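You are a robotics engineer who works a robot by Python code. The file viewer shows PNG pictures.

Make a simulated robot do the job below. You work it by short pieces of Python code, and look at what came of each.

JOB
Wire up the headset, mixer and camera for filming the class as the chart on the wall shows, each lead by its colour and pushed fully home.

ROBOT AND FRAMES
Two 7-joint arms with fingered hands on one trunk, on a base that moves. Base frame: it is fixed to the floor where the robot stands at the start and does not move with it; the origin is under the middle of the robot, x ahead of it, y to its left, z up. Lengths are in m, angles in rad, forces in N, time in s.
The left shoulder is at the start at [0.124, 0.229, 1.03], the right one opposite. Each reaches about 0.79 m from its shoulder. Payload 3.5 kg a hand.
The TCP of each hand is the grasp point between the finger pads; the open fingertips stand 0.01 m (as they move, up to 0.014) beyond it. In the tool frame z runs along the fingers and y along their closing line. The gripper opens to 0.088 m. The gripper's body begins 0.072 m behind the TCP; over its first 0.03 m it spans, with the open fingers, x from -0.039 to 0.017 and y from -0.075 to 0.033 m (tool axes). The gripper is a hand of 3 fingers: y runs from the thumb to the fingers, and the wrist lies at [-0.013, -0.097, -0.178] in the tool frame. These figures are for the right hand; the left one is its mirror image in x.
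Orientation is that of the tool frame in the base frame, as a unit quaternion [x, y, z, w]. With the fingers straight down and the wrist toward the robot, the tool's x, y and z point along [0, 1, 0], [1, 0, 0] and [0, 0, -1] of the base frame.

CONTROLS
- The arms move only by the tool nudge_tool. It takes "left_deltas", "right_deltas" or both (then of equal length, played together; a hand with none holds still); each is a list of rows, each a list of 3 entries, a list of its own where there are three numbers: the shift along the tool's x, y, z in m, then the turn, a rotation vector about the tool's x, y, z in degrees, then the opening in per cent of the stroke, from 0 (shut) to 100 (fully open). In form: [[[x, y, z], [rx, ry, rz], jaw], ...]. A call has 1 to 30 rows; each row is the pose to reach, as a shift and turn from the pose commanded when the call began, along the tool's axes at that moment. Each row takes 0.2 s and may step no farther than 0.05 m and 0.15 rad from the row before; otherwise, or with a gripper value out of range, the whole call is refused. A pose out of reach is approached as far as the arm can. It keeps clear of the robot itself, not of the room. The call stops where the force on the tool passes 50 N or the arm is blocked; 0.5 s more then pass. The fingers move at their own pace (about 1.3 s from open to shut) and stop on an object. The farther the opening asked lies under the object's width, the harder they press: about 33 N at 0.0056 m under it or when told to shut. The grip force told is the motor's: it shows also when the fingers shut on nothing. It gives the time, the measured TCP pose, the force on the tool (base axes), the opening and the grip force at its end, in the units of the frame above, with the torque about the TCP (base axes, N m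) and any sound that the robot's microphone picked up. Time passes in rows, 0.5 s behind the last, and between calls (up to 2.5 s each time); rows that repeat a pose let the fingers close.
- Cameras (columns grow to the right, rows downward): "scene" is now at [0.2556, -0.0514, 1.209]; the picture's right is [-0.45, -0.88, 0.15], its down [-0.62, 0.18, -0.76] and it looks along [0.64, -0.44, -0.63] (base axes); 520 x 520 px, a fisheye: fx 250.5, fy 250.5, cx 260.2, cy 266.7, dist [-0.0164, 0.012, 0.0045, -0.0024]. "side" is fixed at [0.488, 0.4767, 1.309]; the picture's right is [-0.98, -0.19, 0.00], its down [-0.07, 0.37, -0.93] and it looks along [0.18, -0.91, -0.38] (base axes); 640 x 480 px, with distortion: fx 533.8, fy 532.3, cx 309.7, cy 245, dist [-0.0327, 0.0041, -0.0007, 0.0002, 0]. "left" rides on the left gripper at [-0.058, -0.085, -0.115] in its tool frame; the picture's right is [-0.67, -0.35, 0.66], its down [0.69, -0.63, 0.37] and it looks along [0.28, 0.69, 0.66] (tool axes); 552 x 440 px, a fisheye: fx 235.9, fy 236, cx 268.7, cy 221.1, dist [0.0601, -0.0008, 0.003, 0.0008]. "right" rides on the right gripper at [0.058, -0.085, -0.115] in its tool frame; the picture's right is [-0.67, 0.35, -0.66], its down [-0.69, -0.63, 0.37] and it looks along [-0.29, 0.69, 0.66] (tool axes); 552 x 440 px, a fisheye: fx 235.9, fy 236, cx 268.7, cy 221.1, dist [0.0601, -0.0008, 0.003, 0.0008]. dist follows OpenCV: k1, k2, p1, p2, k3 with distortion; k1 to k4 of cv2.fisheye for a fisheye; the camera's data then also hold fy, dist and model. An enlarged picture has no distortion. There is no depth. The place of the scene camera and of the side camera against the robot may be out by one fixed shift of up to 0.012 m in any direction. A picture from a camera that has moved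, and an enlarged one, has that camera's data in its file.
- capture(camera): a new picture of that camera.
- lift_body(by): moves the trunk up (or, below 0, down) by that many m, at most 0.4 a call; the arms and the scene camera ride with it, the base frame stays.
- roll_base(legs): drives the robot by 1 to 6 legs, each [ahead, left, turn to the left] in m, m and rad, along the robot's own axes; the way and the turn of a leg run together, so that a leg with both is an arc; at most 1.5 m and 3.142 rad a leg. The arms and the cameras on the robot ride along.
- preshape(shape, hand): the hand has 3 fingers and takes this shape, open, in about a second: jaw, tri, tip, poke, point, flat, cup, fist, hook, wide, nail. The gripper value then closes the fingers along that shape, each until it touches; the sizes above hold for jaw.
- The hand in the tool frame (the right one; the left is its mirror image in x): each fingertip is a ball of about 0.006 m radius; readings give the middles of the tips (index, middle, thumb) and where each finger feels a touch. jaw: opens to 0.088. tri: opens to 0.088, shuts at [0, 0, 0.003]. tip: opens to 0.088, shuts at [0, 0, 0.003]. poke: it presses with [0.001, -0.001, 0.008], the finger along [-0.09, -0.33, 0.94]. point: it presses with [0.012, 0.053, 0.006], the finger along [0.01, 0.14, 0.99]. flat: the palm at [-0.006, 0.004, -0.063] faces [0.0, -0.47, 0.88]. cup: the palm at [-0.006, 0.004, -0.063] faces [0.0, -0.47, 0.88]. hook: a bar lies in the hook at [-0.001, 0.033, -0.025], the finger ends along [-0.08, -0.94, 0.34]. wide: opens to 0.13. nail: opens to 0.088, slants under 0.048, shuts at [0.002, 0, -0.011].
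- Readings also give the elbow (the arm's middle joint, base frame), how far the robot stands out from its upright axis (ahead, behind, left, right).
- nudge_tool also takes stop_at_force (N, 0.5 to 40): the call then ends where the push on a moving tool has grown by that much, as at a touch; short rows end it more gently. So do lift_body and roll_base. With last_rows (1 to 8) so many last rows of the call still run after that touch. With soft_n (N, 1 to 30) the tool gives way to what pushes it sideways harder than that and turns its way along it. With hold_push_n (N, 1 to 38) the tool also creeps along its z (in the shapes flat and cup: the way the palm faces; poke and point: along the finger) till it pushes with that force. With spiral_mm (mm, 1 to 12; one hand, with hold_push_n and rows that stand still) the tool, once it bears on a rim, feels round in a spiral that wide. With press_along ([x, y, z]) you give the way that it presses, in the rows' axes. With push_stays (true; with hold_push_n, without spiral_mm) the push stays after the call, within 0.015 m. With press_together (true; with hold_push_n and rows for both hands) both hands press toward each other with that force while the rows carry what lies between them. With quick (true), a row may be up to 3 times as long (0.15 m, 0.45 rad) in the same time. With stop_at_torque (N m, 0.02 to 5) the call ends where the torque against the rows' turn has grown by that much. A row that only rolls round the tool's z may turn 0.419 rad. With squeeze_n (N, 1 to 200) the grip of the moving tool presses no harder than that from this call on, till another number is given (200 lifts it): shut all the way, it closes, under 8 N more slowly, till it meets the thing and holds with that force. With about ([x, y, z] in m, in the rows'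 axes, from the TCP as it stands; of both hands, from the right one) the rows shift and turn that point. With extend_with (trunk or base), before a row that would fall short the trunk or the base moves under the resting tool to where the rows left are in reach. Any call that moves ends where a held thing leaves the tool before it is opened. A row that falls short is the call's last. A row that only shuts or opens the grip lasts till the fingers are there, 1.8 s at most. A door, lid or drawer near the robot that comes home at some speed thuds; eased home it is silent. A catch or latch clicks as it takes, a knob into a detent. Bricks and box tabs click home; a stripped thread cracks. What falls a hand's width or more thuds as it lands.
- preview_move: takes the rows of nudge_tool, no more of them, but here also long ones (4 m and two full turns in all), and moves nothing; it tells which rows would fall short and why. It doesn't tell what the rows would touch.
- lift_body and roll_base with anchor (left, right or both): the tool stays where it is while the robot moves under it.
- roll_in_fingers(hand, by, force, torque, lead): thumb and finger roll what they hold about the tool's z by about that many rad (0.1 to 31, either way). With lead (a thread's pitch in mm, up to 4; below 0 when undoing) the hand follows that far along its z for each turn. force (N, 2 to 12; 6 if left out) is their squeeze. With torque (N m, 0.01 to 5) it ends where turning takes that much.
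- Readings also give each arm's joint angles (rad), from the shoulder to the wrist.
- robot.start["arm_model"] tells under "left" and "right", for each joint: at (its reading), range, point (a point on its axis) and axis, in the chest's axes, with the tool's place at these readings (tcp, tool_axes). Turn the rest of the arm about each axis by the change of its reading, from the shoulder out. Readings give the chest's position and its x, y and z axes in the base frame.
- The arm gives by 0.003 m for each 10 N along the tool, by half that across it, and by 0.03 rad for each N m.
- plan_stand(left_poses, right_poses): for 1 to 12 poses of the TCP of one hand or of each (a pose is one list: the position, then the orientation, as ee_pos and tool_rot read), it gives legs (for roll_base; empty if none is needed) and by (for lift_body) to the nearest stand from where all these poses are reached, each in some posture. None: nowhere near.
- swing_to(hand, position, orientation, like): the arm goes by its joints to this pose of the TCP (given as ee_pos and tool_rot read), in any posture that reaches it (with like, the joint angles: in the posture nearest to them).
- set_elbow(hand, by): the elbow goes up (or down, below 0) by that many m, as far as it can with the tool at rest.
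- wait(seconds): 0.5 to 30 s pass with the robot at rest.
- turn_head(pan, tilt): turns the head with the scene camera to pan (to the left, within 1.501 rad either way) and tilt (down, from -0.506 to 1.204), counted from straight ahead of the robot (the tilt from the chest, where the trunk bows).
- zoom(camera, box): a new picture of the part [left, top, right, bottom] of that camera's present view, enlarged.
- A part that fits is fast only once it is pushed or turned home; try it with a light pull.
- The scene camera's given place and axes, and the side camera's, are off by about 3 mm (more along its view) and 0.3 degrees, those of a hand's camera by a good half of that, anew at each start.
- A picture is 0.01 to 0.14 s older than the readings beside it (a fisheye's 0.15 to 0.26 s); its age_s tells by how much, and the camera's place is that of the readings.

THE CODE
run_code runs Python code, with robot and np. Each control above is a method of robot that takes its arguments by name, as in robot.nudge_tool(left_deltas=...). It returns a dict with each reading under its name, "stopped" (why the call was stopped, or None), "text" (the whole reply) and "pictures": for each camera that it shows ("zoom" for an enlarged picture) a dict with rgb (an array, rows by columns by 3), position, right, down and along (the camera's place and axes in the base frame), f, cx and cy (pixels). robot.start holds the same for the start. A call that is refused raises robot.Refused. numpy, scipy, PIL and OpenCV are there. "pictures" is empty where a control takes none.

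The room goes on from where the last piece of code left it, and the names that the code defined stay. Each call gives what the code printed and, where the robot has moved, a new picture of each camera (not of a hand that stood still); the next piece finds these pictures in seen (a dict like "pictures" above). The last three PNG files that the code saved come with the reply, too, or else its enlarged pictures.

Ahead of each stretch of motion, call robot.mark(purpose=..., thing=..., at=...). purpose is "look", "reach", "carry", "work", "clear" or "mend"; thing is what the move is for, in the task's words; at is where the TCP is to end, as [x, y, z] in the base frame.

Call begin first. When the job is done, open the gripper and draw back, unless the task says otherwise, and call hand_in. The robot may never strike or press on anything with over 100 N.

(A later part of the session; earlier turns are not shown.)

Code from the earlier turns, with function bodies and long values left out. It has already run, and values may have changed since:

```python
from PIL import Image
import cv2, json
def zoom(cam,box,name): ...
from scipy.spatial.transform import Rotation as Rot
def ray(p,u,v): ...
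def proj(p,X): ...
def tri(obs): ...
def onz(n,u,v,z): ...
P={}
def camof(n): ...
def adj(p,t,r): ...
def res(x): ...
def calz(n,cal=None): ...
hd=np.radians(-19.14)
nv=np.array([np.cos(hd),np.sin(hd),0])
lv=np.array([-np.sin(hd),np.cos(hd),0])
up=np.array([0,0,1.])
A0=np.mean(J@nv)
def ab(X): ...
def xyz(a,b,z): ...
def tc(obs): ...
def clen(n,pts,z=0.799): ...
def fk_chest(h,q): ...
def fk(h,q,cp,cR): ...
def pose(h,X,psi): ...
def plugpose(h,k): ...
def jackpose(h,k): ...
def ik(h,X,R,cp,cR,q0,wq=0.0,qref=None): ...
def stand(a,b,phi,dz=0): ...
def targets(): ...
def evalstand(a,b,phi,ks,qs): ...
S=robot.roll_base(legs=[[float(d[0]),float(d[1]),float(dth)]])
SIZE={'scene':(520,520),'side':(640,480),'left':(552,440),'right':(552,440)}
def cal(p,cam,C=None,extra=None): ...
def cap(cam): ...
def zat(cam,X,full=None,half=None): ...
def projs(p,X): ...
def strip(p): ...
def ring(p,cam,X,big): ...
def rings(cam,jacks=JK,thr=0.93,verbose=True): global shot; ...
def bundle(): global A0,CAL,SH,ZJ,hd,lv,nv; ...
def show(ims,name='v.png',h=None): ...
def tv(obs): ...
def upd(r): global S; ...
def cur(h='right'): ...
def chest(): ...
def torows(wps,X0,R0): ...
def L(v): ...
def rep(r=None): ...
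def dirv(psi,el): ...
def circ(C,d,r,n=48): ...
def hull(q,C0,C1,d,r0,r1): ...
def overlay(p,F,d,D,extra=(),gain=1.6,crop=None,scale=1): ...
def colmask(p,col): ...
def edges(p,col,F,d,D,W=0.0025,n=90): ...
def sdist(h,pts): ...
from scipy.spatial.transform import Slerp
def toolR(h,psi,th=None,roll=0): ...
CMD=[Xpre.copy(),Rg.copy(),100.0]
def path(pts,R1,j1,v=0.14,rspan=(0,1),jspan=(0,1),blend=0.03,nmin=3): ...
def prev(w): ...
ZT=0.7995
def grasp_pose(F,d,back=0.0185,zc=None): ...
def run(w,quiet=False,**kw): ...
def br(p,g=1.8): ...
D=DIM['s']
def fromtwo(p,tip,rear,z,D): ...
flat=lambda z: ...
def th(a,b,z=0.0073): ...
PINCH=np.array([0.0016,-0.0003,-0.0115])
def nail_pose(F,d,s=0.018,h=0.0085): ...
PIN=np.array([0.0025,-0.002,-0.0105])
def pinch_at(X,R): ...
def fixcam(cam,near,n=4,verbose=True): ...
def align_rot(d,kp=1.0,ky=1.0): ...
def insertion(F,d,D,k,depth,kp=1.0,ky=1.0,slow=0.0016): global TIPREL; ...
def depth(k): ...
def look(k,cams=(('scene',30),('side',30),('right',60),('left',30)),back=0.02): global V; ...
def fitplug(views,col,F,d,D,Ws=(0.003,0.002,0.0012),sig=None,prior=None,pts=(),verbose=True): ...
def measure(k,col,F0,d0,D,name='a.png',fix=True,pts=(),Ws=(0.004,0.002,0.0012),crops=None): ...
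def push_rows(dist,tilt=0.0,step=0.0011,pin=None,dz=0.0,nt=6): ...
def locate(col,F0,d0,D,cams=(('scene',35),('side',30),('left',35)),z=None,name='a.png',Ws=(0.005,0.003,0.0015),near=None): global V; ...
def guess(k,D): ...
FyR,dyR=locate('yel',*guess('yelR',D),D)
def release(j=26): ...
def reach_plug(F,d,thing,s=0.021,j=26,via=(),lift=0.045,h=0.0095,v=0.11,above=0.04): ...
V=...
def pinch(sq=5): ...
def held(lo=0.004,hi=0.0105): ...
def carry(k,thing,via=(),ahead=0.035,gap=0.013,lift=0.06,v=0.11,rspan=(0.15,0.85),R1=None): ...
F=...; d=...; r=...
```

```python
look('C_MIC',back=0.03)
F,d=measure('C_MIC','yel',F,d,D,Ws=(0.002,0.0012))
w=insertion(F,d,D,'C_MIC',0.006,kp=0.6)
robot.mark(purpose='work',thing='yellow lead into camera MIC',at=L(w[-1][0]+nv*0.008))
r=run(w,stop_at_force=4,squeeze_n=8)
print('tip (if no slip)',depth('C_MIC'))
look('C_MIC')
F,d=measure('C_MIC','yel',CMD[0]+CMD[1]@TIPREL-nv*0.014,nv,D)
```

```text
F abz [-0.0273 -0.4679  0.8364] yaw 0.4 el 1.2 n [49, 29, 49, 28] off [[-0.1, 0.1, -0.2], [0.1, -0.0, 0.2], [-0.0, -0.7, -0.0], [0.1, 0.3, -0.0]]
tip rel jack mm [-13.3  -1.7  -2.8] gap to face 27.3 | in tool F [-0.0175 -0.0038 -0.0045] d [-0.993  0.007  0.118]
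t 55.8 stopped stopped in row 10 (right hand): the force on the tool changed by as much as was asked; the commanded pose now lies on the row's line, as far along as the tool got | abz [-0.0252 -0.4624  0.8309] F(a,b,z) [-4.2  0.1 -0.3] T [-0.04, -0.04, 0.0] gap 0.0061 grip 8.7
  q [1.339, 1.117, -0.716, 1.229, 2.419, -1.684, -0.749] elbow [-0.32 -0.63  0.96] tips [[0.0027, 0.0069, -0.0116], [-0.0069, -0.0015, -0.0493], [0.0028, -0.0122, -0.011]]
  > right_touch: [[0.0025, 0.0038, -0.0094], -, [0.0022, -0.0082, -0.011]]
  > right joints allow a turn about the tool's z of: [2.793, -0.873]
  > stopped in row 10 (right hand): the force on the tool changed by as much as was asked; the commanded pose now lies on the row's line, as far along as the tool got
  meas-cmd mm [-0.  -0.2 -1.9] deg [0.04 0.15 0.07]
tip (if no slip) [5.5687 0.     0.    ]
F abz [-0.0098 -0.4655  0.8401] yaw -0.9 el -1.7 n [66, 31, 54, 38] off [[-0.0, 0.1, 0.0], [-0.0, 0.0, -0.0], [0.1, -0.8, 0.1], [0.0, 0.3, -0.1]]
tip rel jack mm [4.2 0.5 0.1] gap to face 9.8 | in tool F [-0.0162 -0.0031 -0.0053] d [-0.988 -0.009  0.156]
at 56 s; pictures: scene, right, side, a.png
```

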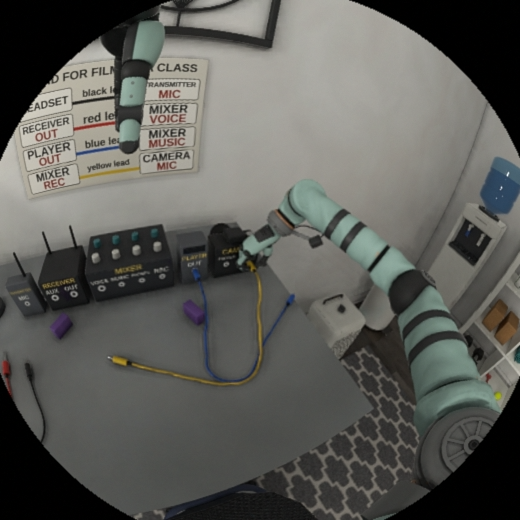

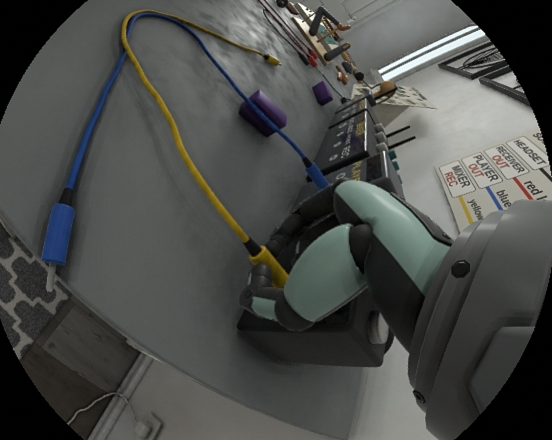

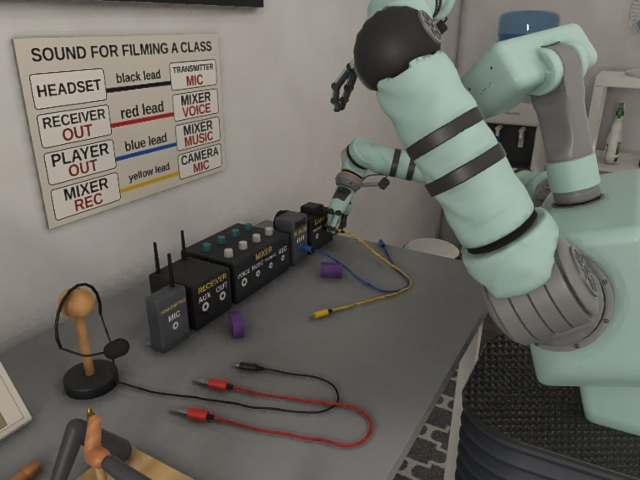

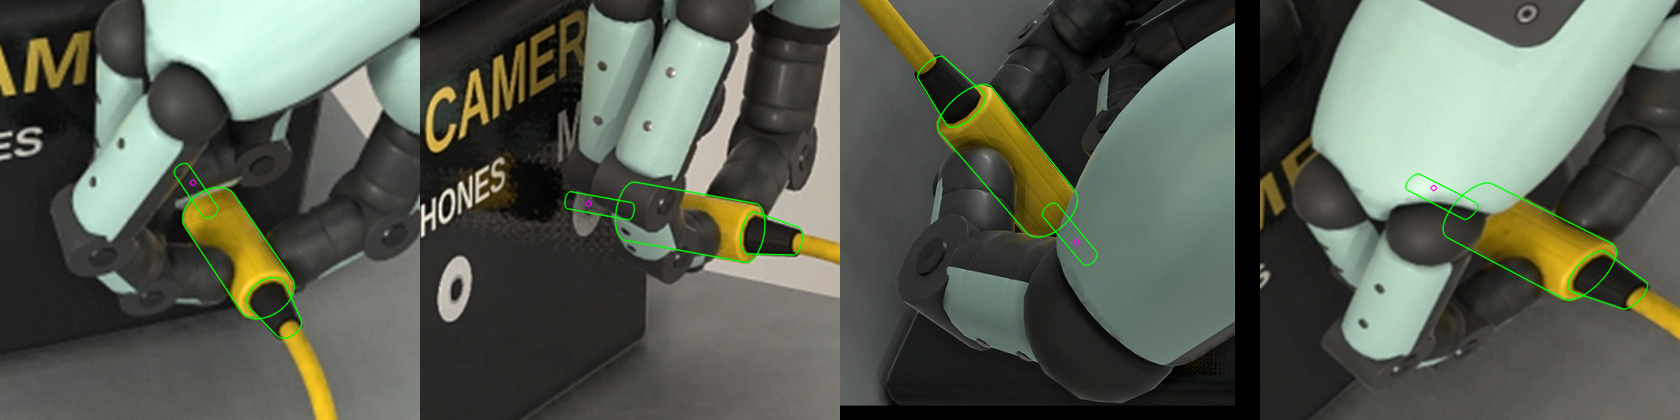

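```python
Fy,dy=F,d
def topview(cam='scene',a=(-0.36,0.02),b=(-0.58,-0.06),z=0.803,res=0.0007,name='top.png',gain=1.7):
    full=cap(cam);q=cal(full,cam)
    aa=np.arange(a[1],a[0],-res);bb=np.arange(b[1],b[0],-res)
    G=(aa[:,None,None]+A0)*nv+bb[None,:,None]*lv+z*up
    out=np.zeros(G.shape[:2]+(3,),np.uint8);na,nb=2,3
    for ia in np.array_split(np.arange(len(aa)),na):
        for ib in np.array_split(np.arange(len(bb)),nb):
            Gs=G[ia[0]:ia[-1]+1,ib[0]:ib[-1]+1];c=np.array([proj(q,X) for X in(Gs[0,0],Gs[0,-1],Gs[-1,0],Gs[-1,-1],Gs[0,len(ib)//2],Gs[-1,len(ib)//2],Gs[len(ia)//2,0],Gs[len(ia)//2,-1])])
            W,H=SIZE[cam];box=[int(max(0,c[:,0].min()-6)),int(max(0,c[:,1].min()-6)),int(min(W,c[:,0].max()+6)),int(min(H,c[:,1].max()+6))]
            try: p=robot.zoom(camera=cam,box=box)['pictures']['zoom']
            except Exception as e: continue
            uv=projs(cal(p,cam),Gs).astype(np.float32)
            out[ia[0]:ia[-1]+1,ib[0]:ib[-1]+1]=cv2.remap(p['rgb'],uv[...,0],uv[...,1],cv2.INTER_LINEAR)
    out=(out*gain).clip(0,255).astype(np.uint8)
    for t in np.arange(-0.6,0.5,0.05):
        i=int(round((a[1]-t)/res));j=int(round((b[1]-t)/res))
        if 0<=i<len(aa): cv2.line(out,(0,i),(8,i),(255,255,255),1);cv2.putText(out,f'{t:.2f}',(10,i+4),0,0.4,(255,255,255),1)
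        if 0<=j<len(bb): cv2.line(out,(j,0),(j,8),(255,255,255),1);cv2.putText(out,f'{t:.2f}',(j-18,20),0,0.4,(255,255,255),1)
    if name: Image.fromarray(out).save(name)
    return out
topview()
p=zat('right',xyz(-0.14,-0.52,0.805),half=80);p2=zat('scene',xyz(-0.25,-0.38,0.805),half=45);p3=zat('side',xyz(-0.22,-0.4,0.805),half=50)
show([br(p),br(p2),br(p3)],'b.png')
```

```text
at 56 s; pictures: top.png, b.png
```

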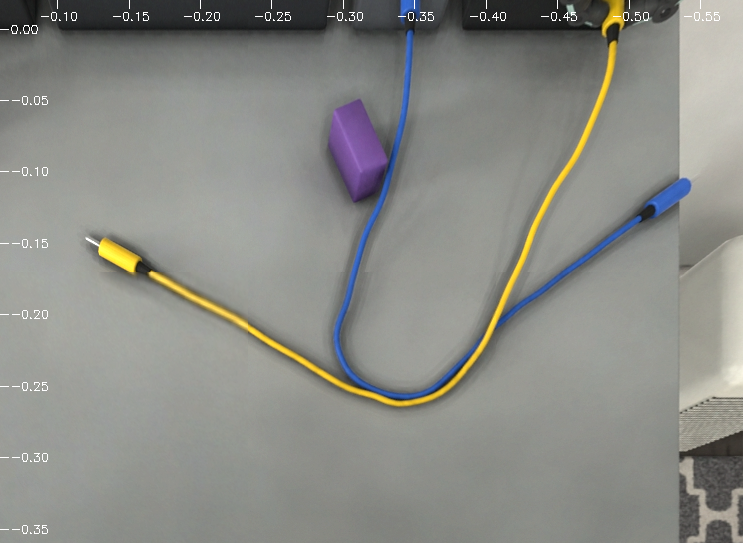

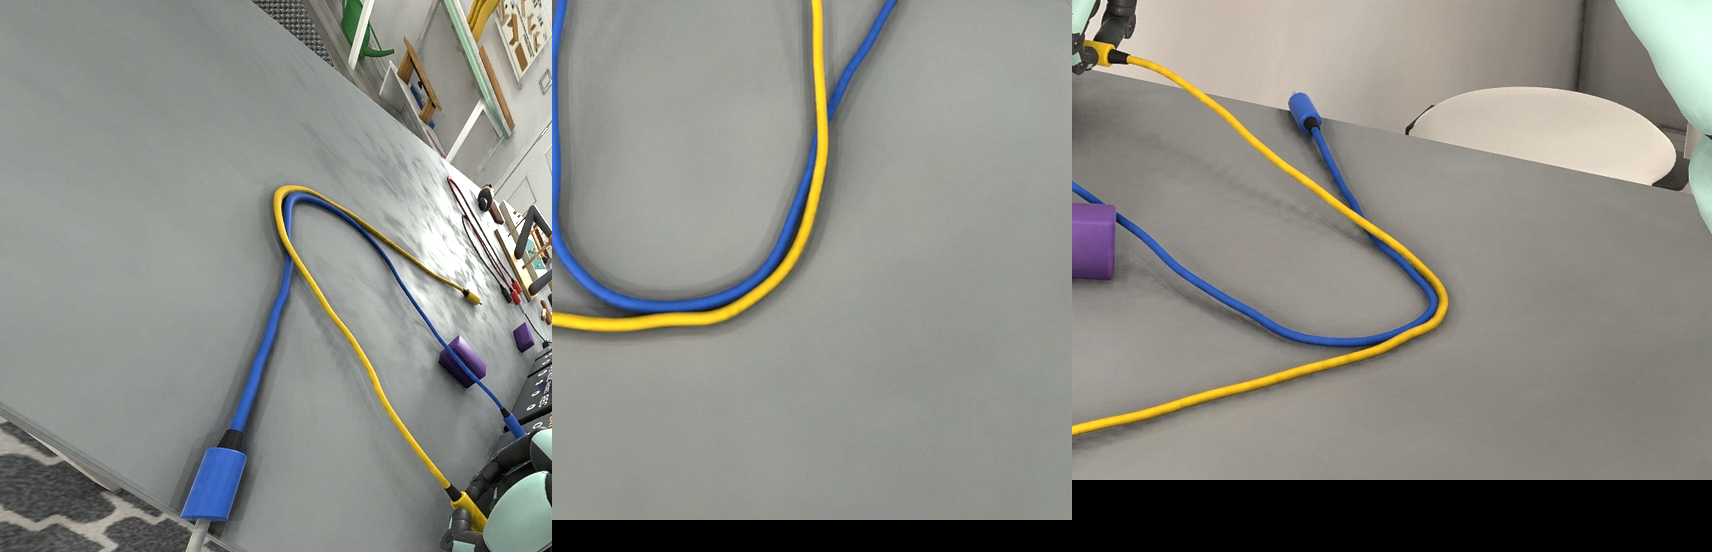

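```python
def push_home(F,d,k,tilt=8,extra=0.005,stop=14,sq=18,s=0.02,step=0.001):
    X0,R0,j0=CMD;t=np.array(S['right_fingertips']);pin=(t[0]+t[2])/2;G=X0+R0@pin
    off=(F-d*s)-P[k];gap=-off@nv-s;off=off-nv*(off@nv)
    dist=gap-0.0005+extra;n=int(np.ceil(dist/step));w=[]
    for i in range(1,n+1):
        u=min(1,i/7);u=u*u*(3-2*u);u2=min(1,i/3)
        R=Rot.from_rotvec(-lv*np.radians(tilt)*u).as_matrix()@R0
        w.append((G+nv*dist*i/n-off*u2*0.8-R@pin,R,j0))
    return run(w,stop_at_force=stop,squeeze_n=sq)
r=push_home(Fy,dy,'C_MIC')
look('C_MIC')
F,d=measure('C_MIC','yel',P['C_MIC']-nv*0.002,nv,D)
```

```text
t 59.0 stopped None | abz [-0.0132 -0.4644  0.8306] F(a,b,z) [-13.9   3.1  -1.9] T [-0.04, -0.09, 0.05] gap 0.0053 grip 17.8
  q [1.278, 1.126, -0.651, 1.29, 2.304, -1.553, -0.853] elbow [-0.32 -0.63  0.96] tips [[0.0032, 0.0074, -0.0106], [-0.0069, -0.0015, -0.0493], [0.0041, -0.0104, -0.0116]]
  > right_touch: [[0.0015, 0.0038, -0.0079], -, [0.0043, -0.007, -0.0105]]
  > right joints allow a turn about the tool's z of: [2.793, -3.316]
  > heard: snap
  meas-cmd mm [-3.7 -1.4 -2. ] deg [-0.07 -0.01 -0.14]
F abz [-0.0006 -0.4655  0.8399] yaw -1.2 el 0.7 n [62, 32, 58, 29] off [[-0.2, -0.0, -0.0], [0.2, 0.0, 0.2], [0.1, -0.4, -0.2], [-0.0, 0.2, -0.1]]
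tip rel jack mm [13.4  0.3  0.5] gap to face 0.6 | in tool F [-0.0105 -0.0025 -0.0048] d [-0.968 -0.014  0.25 ]
at 59 s; pictures: scene, right, side, a.png
```

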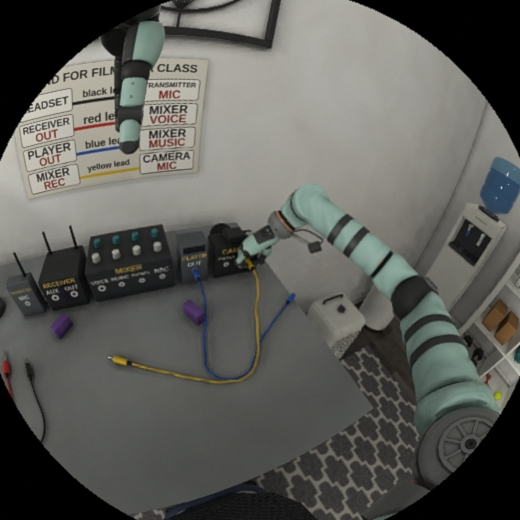

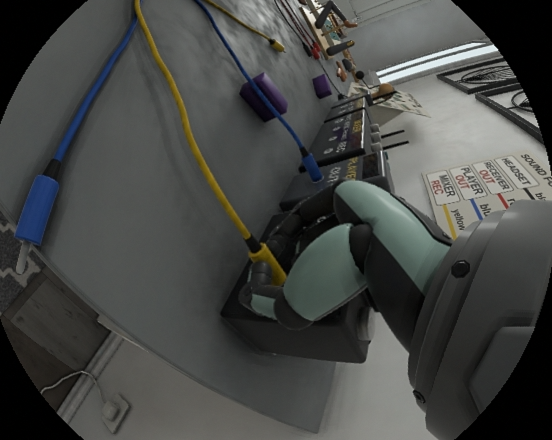

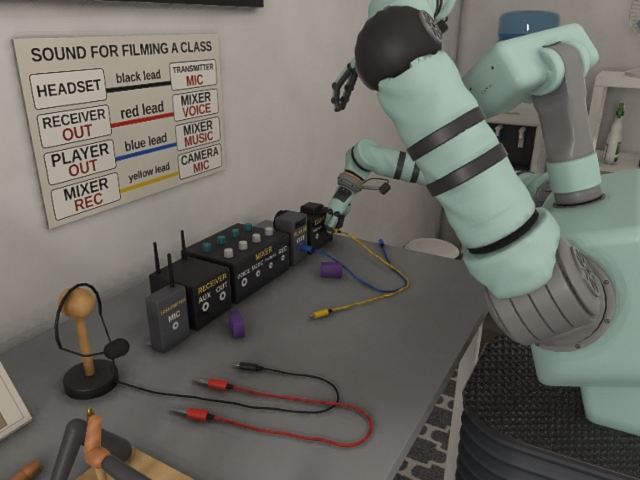

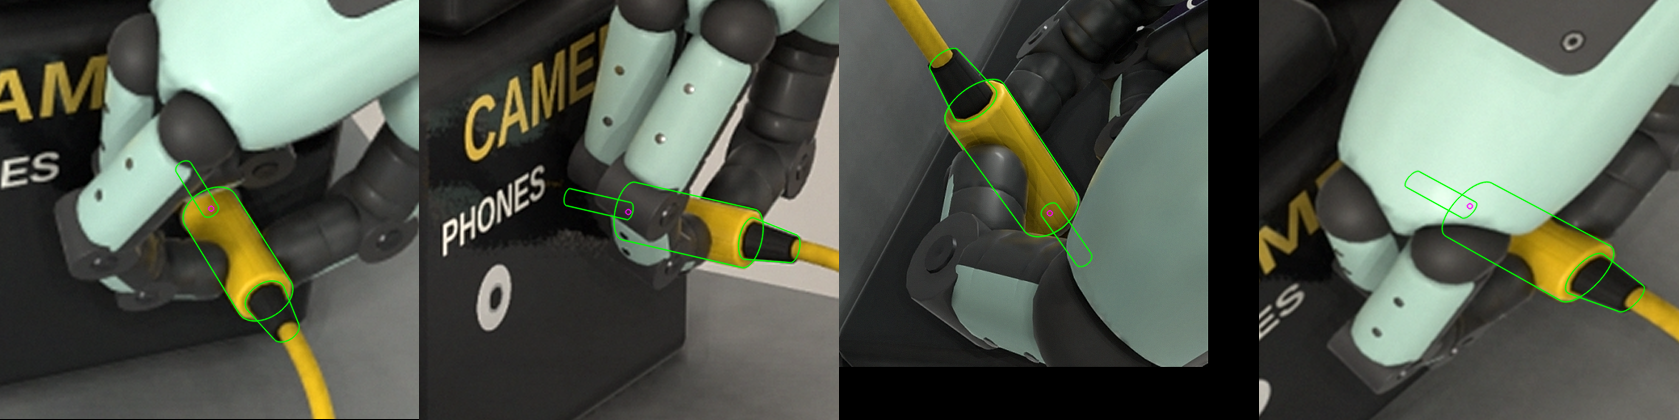

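```python
def tug(sq=10,pull=3.0):
    X0,R0,j0=CMD;f=-np.array(S['right_force'])@nv;s=(f+pull)*0.00038
    return run([(X0-nv*s*u,R0,j0) for u in(0.35,0.7,0.9,1.0)],squeeze_n=sq)
r=tug()
look('C_MIC')
F,d=measure('C_MIC','yel',P['C_MIC']-nv*0.001,nv,D,name='b.png')
Fb,db=locate('blu',xyz(-0.105,-0.543,0.8055),dirv(hd-np.radians(55),0),D,cams=(('scene',35),('side',30),('left',35),('right',60)),Ws=(0.007,0.005,0.003,0.0015))
```

```text
t 60.3 stopped None | abz [-0.0154 -0.4639  0.8309] F(a,b,z) [ 0.9 -0.4  0.3] T [0.0, 0.05, -0.07] gap 0.0052 grip 4.8
  q [1.265, 1.141, -0.644, 1.321, 2.302, -1.543, -0.841] elbow [-0.33 -0.64  0.96] tips [[0.0039, 0.0065, -0.0098], [-0.0069, -0.0015, -0.0493], [0.0013, -0.0121, -0.0105]]
  > right_touch: [[0.0025, 0.0037, -0.0092], -, [0.0017, -0.0077, -0.0094]]
  > right joints allow a turn about the tool's z of: [2.618, -3.316]
  meas-cmd mm [ 0.5 -0.9 -1.7] deg [ 0.08  0.09 -0.05]
F abz [-0.0007 -0.4657  0.8399] yaw 0.3 el 1.0 n [54, 28, 60, 23] off [[-0.2, -0.0, 0.0], [0.1, 0.1, 0.0], [-0.1, -0.2, -0.2], [0.2, 0.1, 0.1]]
tip rel jack mm [13.3  0.5  0.5] gap to face 0.7 | in tool F [-0.0166 -0.0025 -0.003 ] d [-0.969  0.012  0.245]
F abz [-0.1097 -0.5404  0.8051] yaw -59.1 el -0.8 n [78, 76, 78, 90] off [[0.2, -0.0, -0.1], [-0.1, -0.1, -0.0], [0.4, -0.1, -0.4], [-0.7, 0.4, -0.0]]
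at 60 s; pictures: scene, side, b.png, a.png
```

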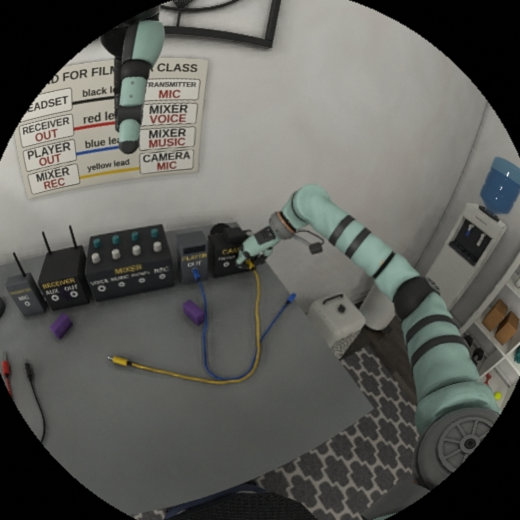

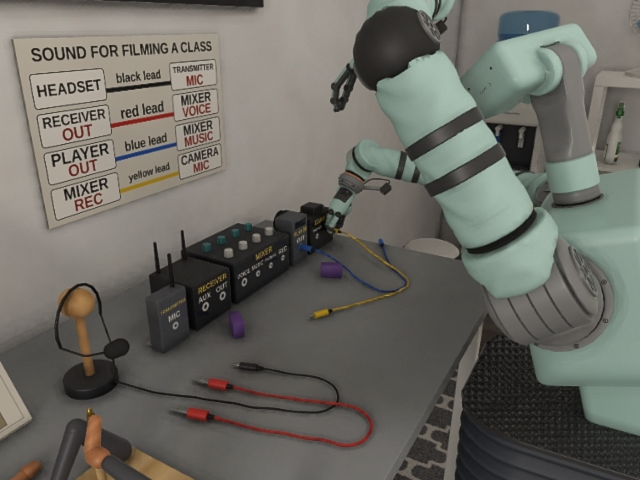

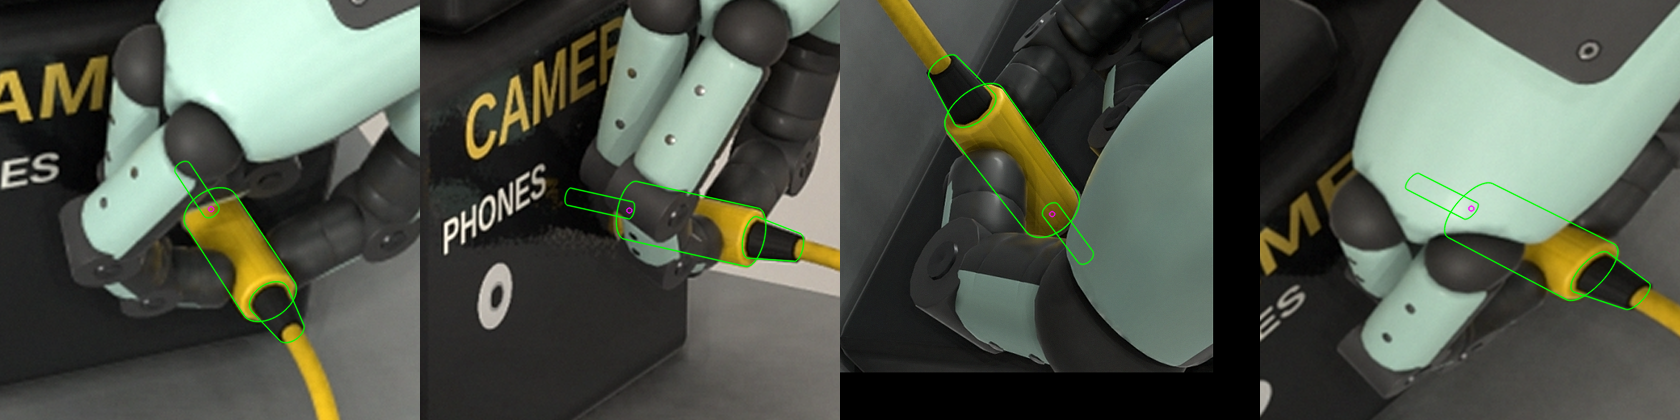

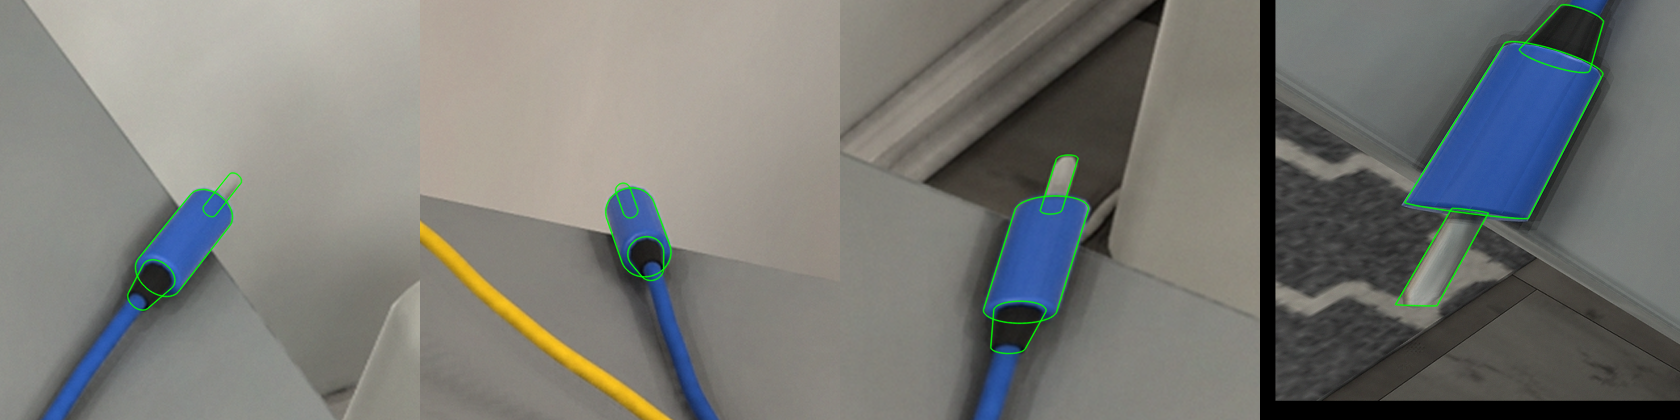

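```python
robot.mark(purpose='clear',thing='yellow lead',at=L(CMD[0]))
r=release();rep()
if not r['stopped'] and S['right_finger_gap']>0.017:
    r=reach_plug(Fb,db,'blue lead',v=0.08,above=0.05,s=0.0205)
    V={c:zat(c,Fb-db*0.015,half=h) for c,h in(('scene',30),('side',30),('right',50))}
    show([overlay(V[c],Fb,db,D) for c in('right','scene','side')],'b.png')
```

```text
t 61.7 stopped None | abz [-0.0159 -0.4639  0.8308] F(a,b,z) [ 0.   0.5 -0.7] T [-0.03, -0.01, 0.0] gap 0.0235 grip 0.1
  q [1.265, 1.141, -0.644, 1.323, 2.302, -1.541, -0.843] elbow [-0.33 -0.64  0.96] tips [[0.0024, 0.0179, -0.0109], [-0.0061, -0.0039, -0.0393], [0.0008, -0.0189, -0.0112]]
  > right_mean force: [0.42, -0.14, 0.48]
  > right joints allow a turn about the tool's z of: [2.618, -3.316]
preview: every row is in reach
t 66.4 stopped None | abz [-0.1187 -0.5264  0.7959] F(a,b,z) [ 0.9 -0.   0.2] T [-0.01, -0.01, 0.01] gap 0.0235 grip 0.1
  q [0.881, 1.674, -0.686, 2.033, 1.555, -0.874, 0.442] elbow [-0.45 -0.72  1.03] tips [[0.0024, 0.0179, -0.0109], [-0.0061, -0.0039, -0.0393], [0.0019, -0.0178, -0.0109]]
  > right joints allow a turn about the tool's z of: [1.571, -2.094]
  meas-cmd mm [-0.3 -1.  -1.9] deg [ 0.06  0.1  -0.02]
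at 66 s; pictures: scene, right, side, b.png
```

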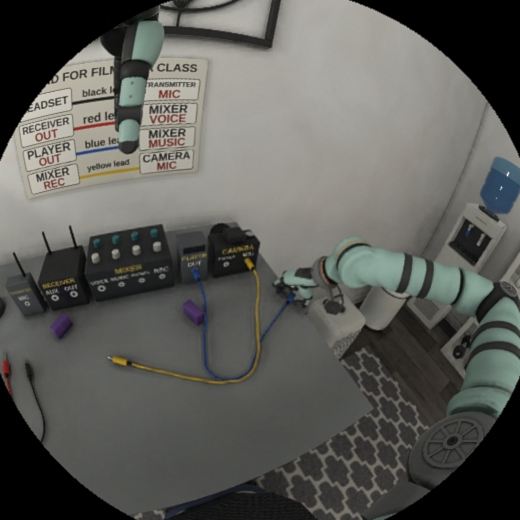

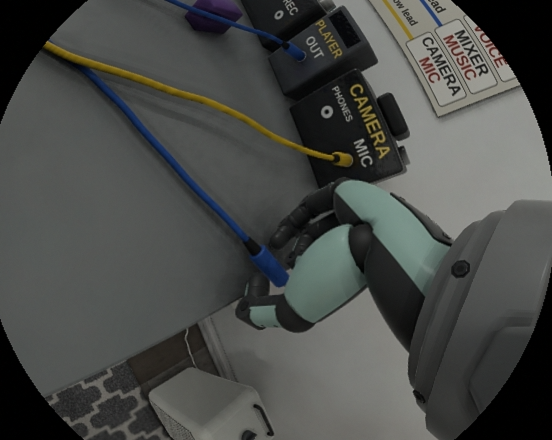

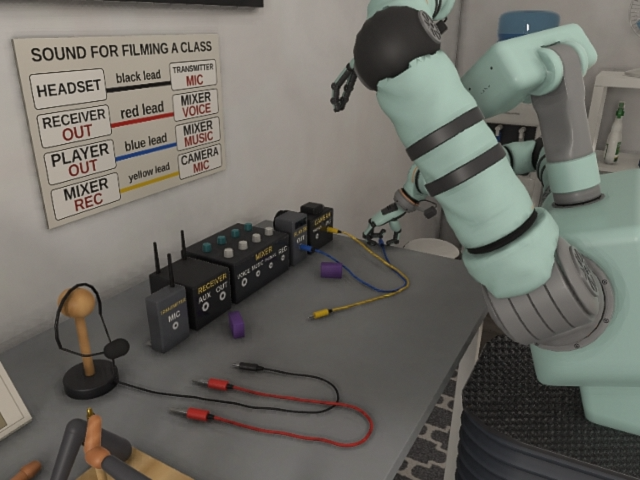

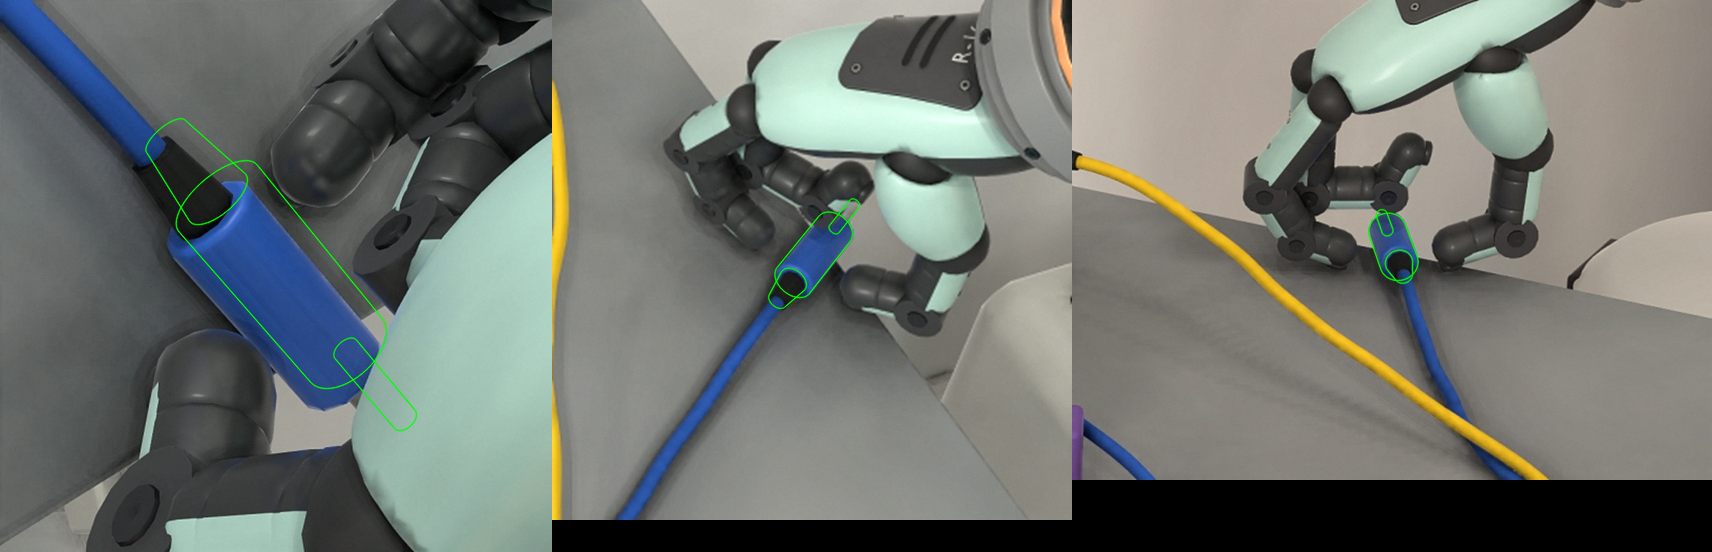

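```python
r=pinch()
if not r['stopped'] and held():
    Rj=toolR('right',hd);Xp=pinch_at(P['MUSIC']-nv*(0.035+0.013),Rj)
    robot.mark(purpose='carry',thing='blue lead',at=L(Xp))
    w=path([CMD[0]+up*0.06+lv*0.005,xyz(-0.11,-0.46,0.955),xyz(-0.10,-0.345,0.99)],Rj,0,v=0.085,blend=0.05,rspan=(0.12,0.9))
    prev(w);r=run(w,squeeze_n=6);held()
    p=zat('side',xyz(-0.17,-0.33,0.87),half=100);p2=zat('scene',xyz(-0.17,-0.33,0.85),half=110)
    show([br(p,1.5),br(p2,1.5)],'a.png')
```

```text
t 67.7 stopped None | abz [-0.1162 -0.5265  0.7957] F(a,b,z) [0.9 0.1 5.4] T [0.05, 0.02, -0.01] gap 0.0107 grip 4.0
  q [0.881, 1.669, -0.688, 2.028, 1.552, -0.873, 0.438] elbow [-0.45 -0.71  1.03] tips [[0.0025, 0.0095, -0.0107], [-0.0061, -0.0039, -0.0393], [0.0012, -0.0132, -0.0122]]
  > right_mean force: [0.46, -0.05, 2.8]
  > right_touch: [[0.0049, 0.0048, -0.0066], -, [0.0023, -0.0079, -0.0109]]
  > right joints allow a turn about the tool's z of: [1.571, -2.094]
  meas-cmd mm [0. 0. 0.] deg [0. 0. 0.]
tip separation 22.8
preview: every row is in reach
t 71.6 stopped None | abz [-0.1026 -0.3451  0.9881] F(a,b,z) [-0.1 -0.  -0.4] T [0.0, -0.02, 0.05] gap 0.0068 grip 3.2
  q [1.62, 1.159, -0.688, 1.641, 2.487, -1.756, -0.141] elbow [-0.3  -0.62  1.03] tips [[0.0027, 0.0059, -0.0112], [-0.0076, -0.002, -0.045], [0.0005, -0.0128, -0.0118]]
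  > right_touch: [[0.0028, 0.0029, -0.0106], -, [0.0023, -0.008, -0.0103]]
  > right joints allow a turn about the tool's z of: [2.443, -0.524]
  meas-cmd mm [-2.6 -0.1 -1.9] deg [-0.02  0.32  0.11]
tip separation 18.8
at 72 s; pictures: scene, right, side, a.png
```

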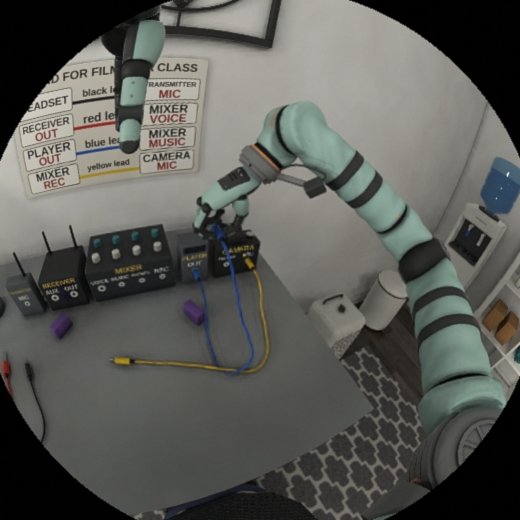

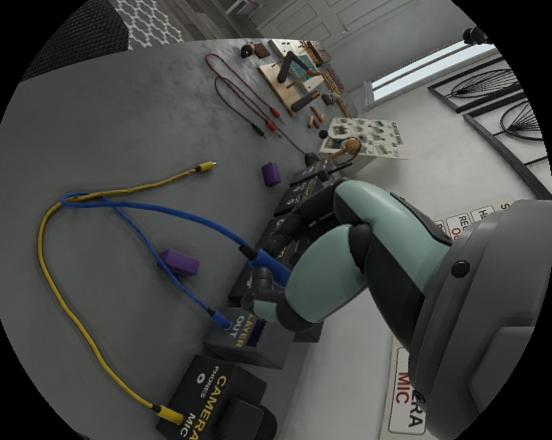

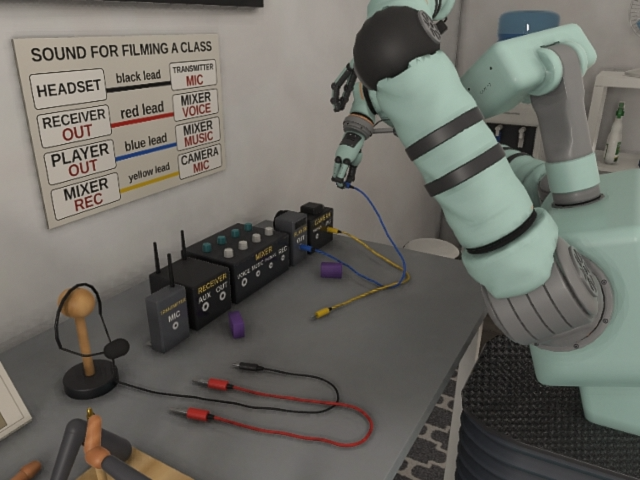

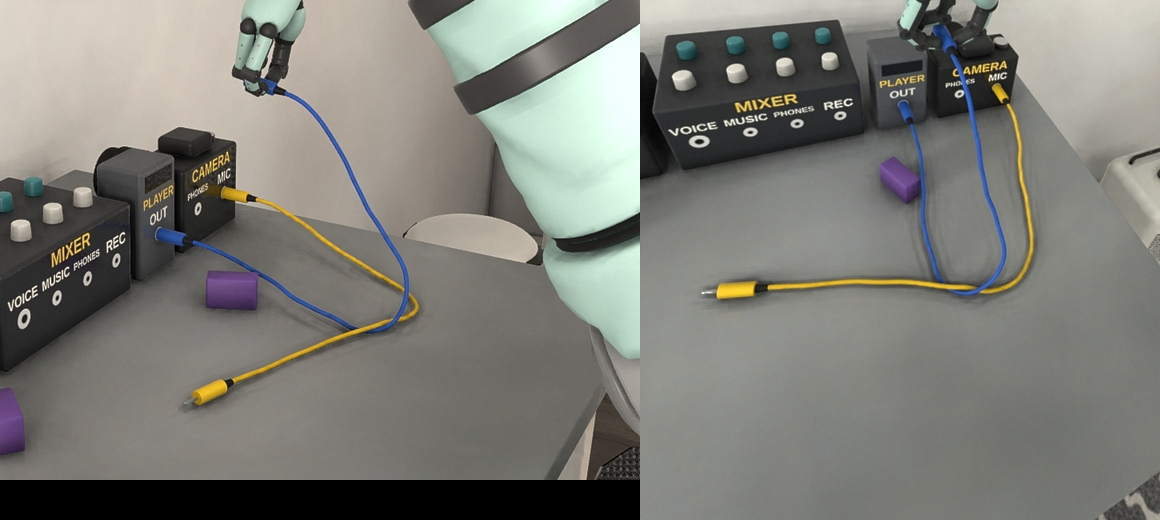

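```python
X,R=cur();Gp=X+R@PIN
p=zat('right',Gp,half=50);p2=zat('scene',xyz(-0.235,-0.33,0.805),half=30);p3=zat('side',xyz(-0.235,-0.33,0.805),half=35)
show([br(p,1.5),br(p2,1.5),br(p3,1.5)],'a.png')
topview()
```

```text
at 72 s; pictures: a.png, top.png
```

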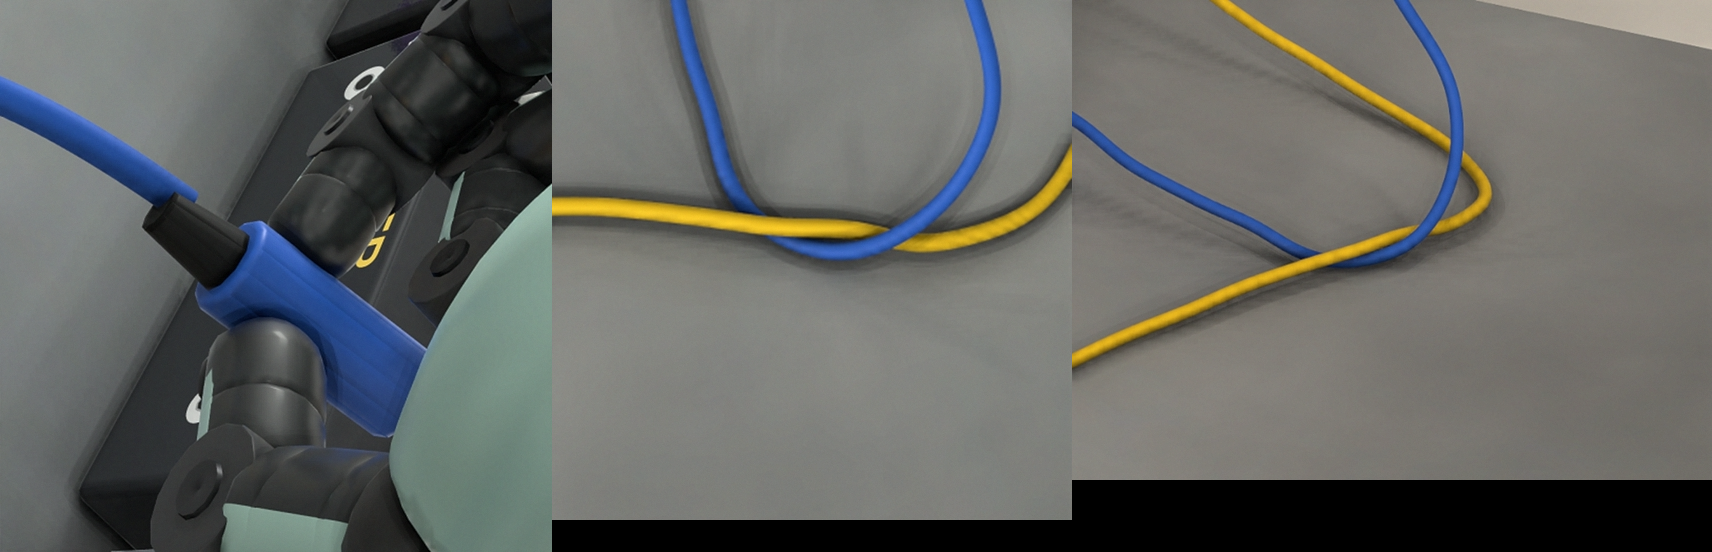

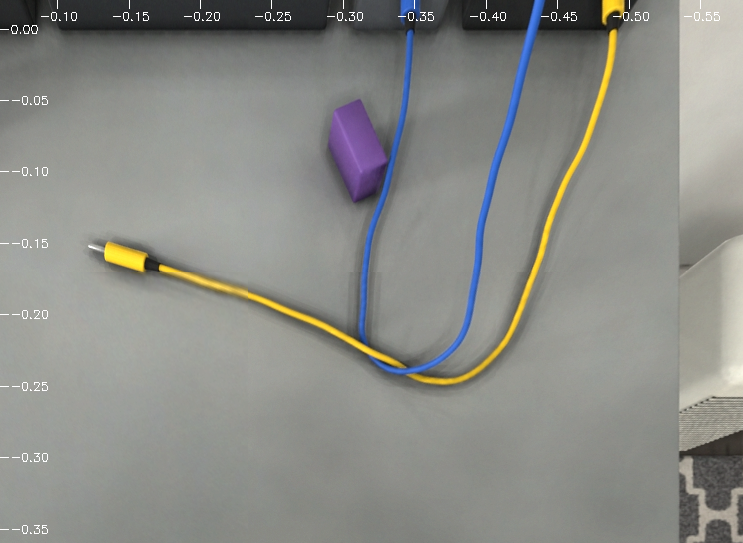

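```python
HAND='right';CMDS={'right':CMD,'left':[*cur('left'),100.0]}
PINCH_R,PIN_R=PINCH.copy(),PIN.copy()
def use(h):
    global HAND,CMD,PINCH,PIN
    HAND=h;CMD=CMDS[h];m=np.array([1 if h=='right' else -1,1,1]);PINCH=PINCH_R*m;PIN=PIN_R*m
def cur(h=None):
    h=h or HAND;return np.array(S[h+'_ee_pos']),Rot.from_quat(S[h+'_tool_rot']).as_matrix()
def rep(r=None,h=None):
    r=r or S;h=h or HAND;X,R=cur(h);f=np.array(r[h+'_force'])
    print(h,'t',r['time_s'],'stopped',r['stopped'],'| abz',ab(X),'F(a,b,z)',np.array([f@nv,f@lv,f[2]]).round(1),'gap',r[h+'_finger_gap'],'grip',r[h+'_grasp_force'])
    print('  q',r[h+'_joint angles'],'elbow',ab(np.array(r[h+'_elbow'])).round(2),'tips',r[h+'_fingertips'])
    known=('time_s','trunk','robot x','stands','chest','head','stopped in')+tuple(a+b for a in('left','right') for b in('_ee','_tool','_force:','_torque:','_finger_gap','_grasp','_shape','_fingertips','_joint','_elbow',' joints allow'))
    for l in r['text'].split('\n'):
        if not l.startswith(known): print('  >',l)
def run(w,quiet=False,**kw):
    X0,R0=CMD[0].copy(),CMD[1].copy()
    r=upd(robot.nudge_tool(**{HAND+'_deltas':torows(w,X0,R0)},**kw));X,R=cur()
    if 'hold_push_n' in kw or 'soft_n' in kw or (r['stopped'] and 'measured one' in r['stopped']): CMD[:]=[X,R,w[-1][2]]
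    elif r['stopped']:
        Q=[(X0,R0,CMD[2])]+list(w);best=None
        for (A,Ra,ja),(B,Rb,jb) in zip(Q[:-1],Q[1:]):
            t=np.clip((X-A)@(B-A)/max((B-A)@(B-A),1e-12),0,1);Y=A+t*(B-A);e=np.linalg.norm(X-Y)
            if best is None or e<best[0]: best=(e,Y,Slerp([0,1],Rot.from_matrix([Ra,Rb]))(t).as_matrix(),jb)
        CMD[:]=list(best[1:])
    else: CMD[:]=[w[-1][0].copy(),w[-1][1].copy(),w[-1][2]]
    if not quiet:
        rep(r);print('  meas-cmd mm',(np.array([(X-CMD[0])@nv,(X-CMD[0])@lv,(X-CMD[0])[2]])*1e3).round(1),'deg',np.degrees(Rot.from_matrix(CMD[1].T@R).as_rotvec()).round(2))
    return r
def prev(w):
    t=robot.preview_move(**{HAND+'_deltas':torows(w,CMD[0],CMD[1])})['text'];ok=t.startswith('every row is in reach')
    print('preview:',t.split('\n')[0] if ok else t);return ok
def nail_pose(F,d,s=0.018,h=0.0085):
    psi=np.arctan2(d[1],d[0]);R=toolR(HAND,psi);G=F-dirv(psi,0)*s;G[2]=ZT+h
    return G-R@PINCH,R
def held():
    t=np.array(S[HAND+'_fingertips']);sep=np.linalg.norm(t[0]-t[2]);print('tip separation',round(sep*1e3,1));return 0.017<sep<0.03 and S[HAND+'_grasp_force']>2
def push_home(F,d,k,tilt=8,extra=0.005,stop=14,sq=18,s=0.02,step=0.001):
    X0,R0,j0=CMD;t=np.array(S[HAND+'_fingertips']);pin=(t[0]+t[2])/2;G=X0+R0@pin
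    off=(F-d*s)-P[k];gap=-off@nv-s;off=off-nv*(off@nv)
    dist=gap-0.0005+extra;n=min(30,int(np.ceil(dist/step)));w=[]
    for i in range(1,n+1):
        u=min(1,i/7);u=u*u*(3-2*u);u2=min(1,i/3)
        R=Rot.from_rotvec(-lv*np.radians(tilt)*u).as_matrix()@R0
        w.append((G+nv*dist*i/n-off*u2*0.8-R@pin,R,j0))
    return run(w,stop_at_force=stop,squeeze_n=sq)
def tug(pull=3.0):
    X0,R0,j0=CMD;f=-np.array(S[HAND+'_force'])@nv;s=(f+pull)*0.00040
    return run([(X0-nv*s*u,R0,j0) for u in(0.35,0.7,0.9,1.0)])
use('left')
Fy,dy=locate('yel',xyz(-0.156,-0.136,0.8058),dirv(hd+np.radians(74),0),D,cams=(('scene',35),('side',30),('left',35),('right',40)),Ws=(0.007,0.005,0.003,0.0015))
Xg,Rg=nail_pose(Fy,dy,s=0.021,h=0.0095)
Rj=toolR('left',hd);Xp=P['REC']-nv*0.048-Rj@PIN
prev([(Xg+up*0.05,Rg,26),(Xg,Rg,26),(Xg+up*0.06,Rg,0),(Xp+up*0.012-nv*0.025,Rj,0),(Xp,Rj,0),(Xp+nv*0.03,toolR('left',hd,np.radians(16)),0)])
cp,cR=chest();q=np.array(S['left_joint angles'])
for X_,R_ in((Xg+up*0.2,Rg),(Xg+up*0.1,Rg),(Xg,Rg),(Xp,Rj)):
    q,e=ik('left',X_,R_,cp,cR,q,0.002);pts=fk('left',q,cp,cR)[2];print(q.round(2),round(e,4),ab(pts[3]).round(2),ab(pts[5]).round(2))
print('head',ab(cap('scene')['position']))
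```

```text
F abz [-0.1577 -0.1352  0.8058] yaw 73.0 el -0.2 n [84, 85, 83, 75] off [[0.0, 0.0, 0.1], [-0.2, -0.0, 0.1], [0.3, 0.2, 0.6], [0.1, -0.0, -1.1]]
preview: every row is in reach
[ 2.39  0.98 -1.45  2.02  1.98 -1.68  1.77] 0.0 [-0.3   0.15  1.18] [-0.26 -0.14  1.18]
[ 2.2   0.92 -1.53  2.14  1.69 -1.61  1.92] 0.0 [-0.27  0.15  1.13] [-0.26 -0.14  1.08]
[ 1.99  0.83 -1.63  2.15  1.38 -1.58  2.05] 0.0 [-0.25  0.14  1.07] [-0.26 -0.14  0.98]
[ 1.9   0.54 -1.4   1.17  2.22 -1.04 -0.43] 0.0002 [-0.23  0.06  1.03] [-0.06 -0.17  1.01]
head [-0.4068 -0.2373  1.2094]
at 72 s; pictures: scene, side, a.png
```

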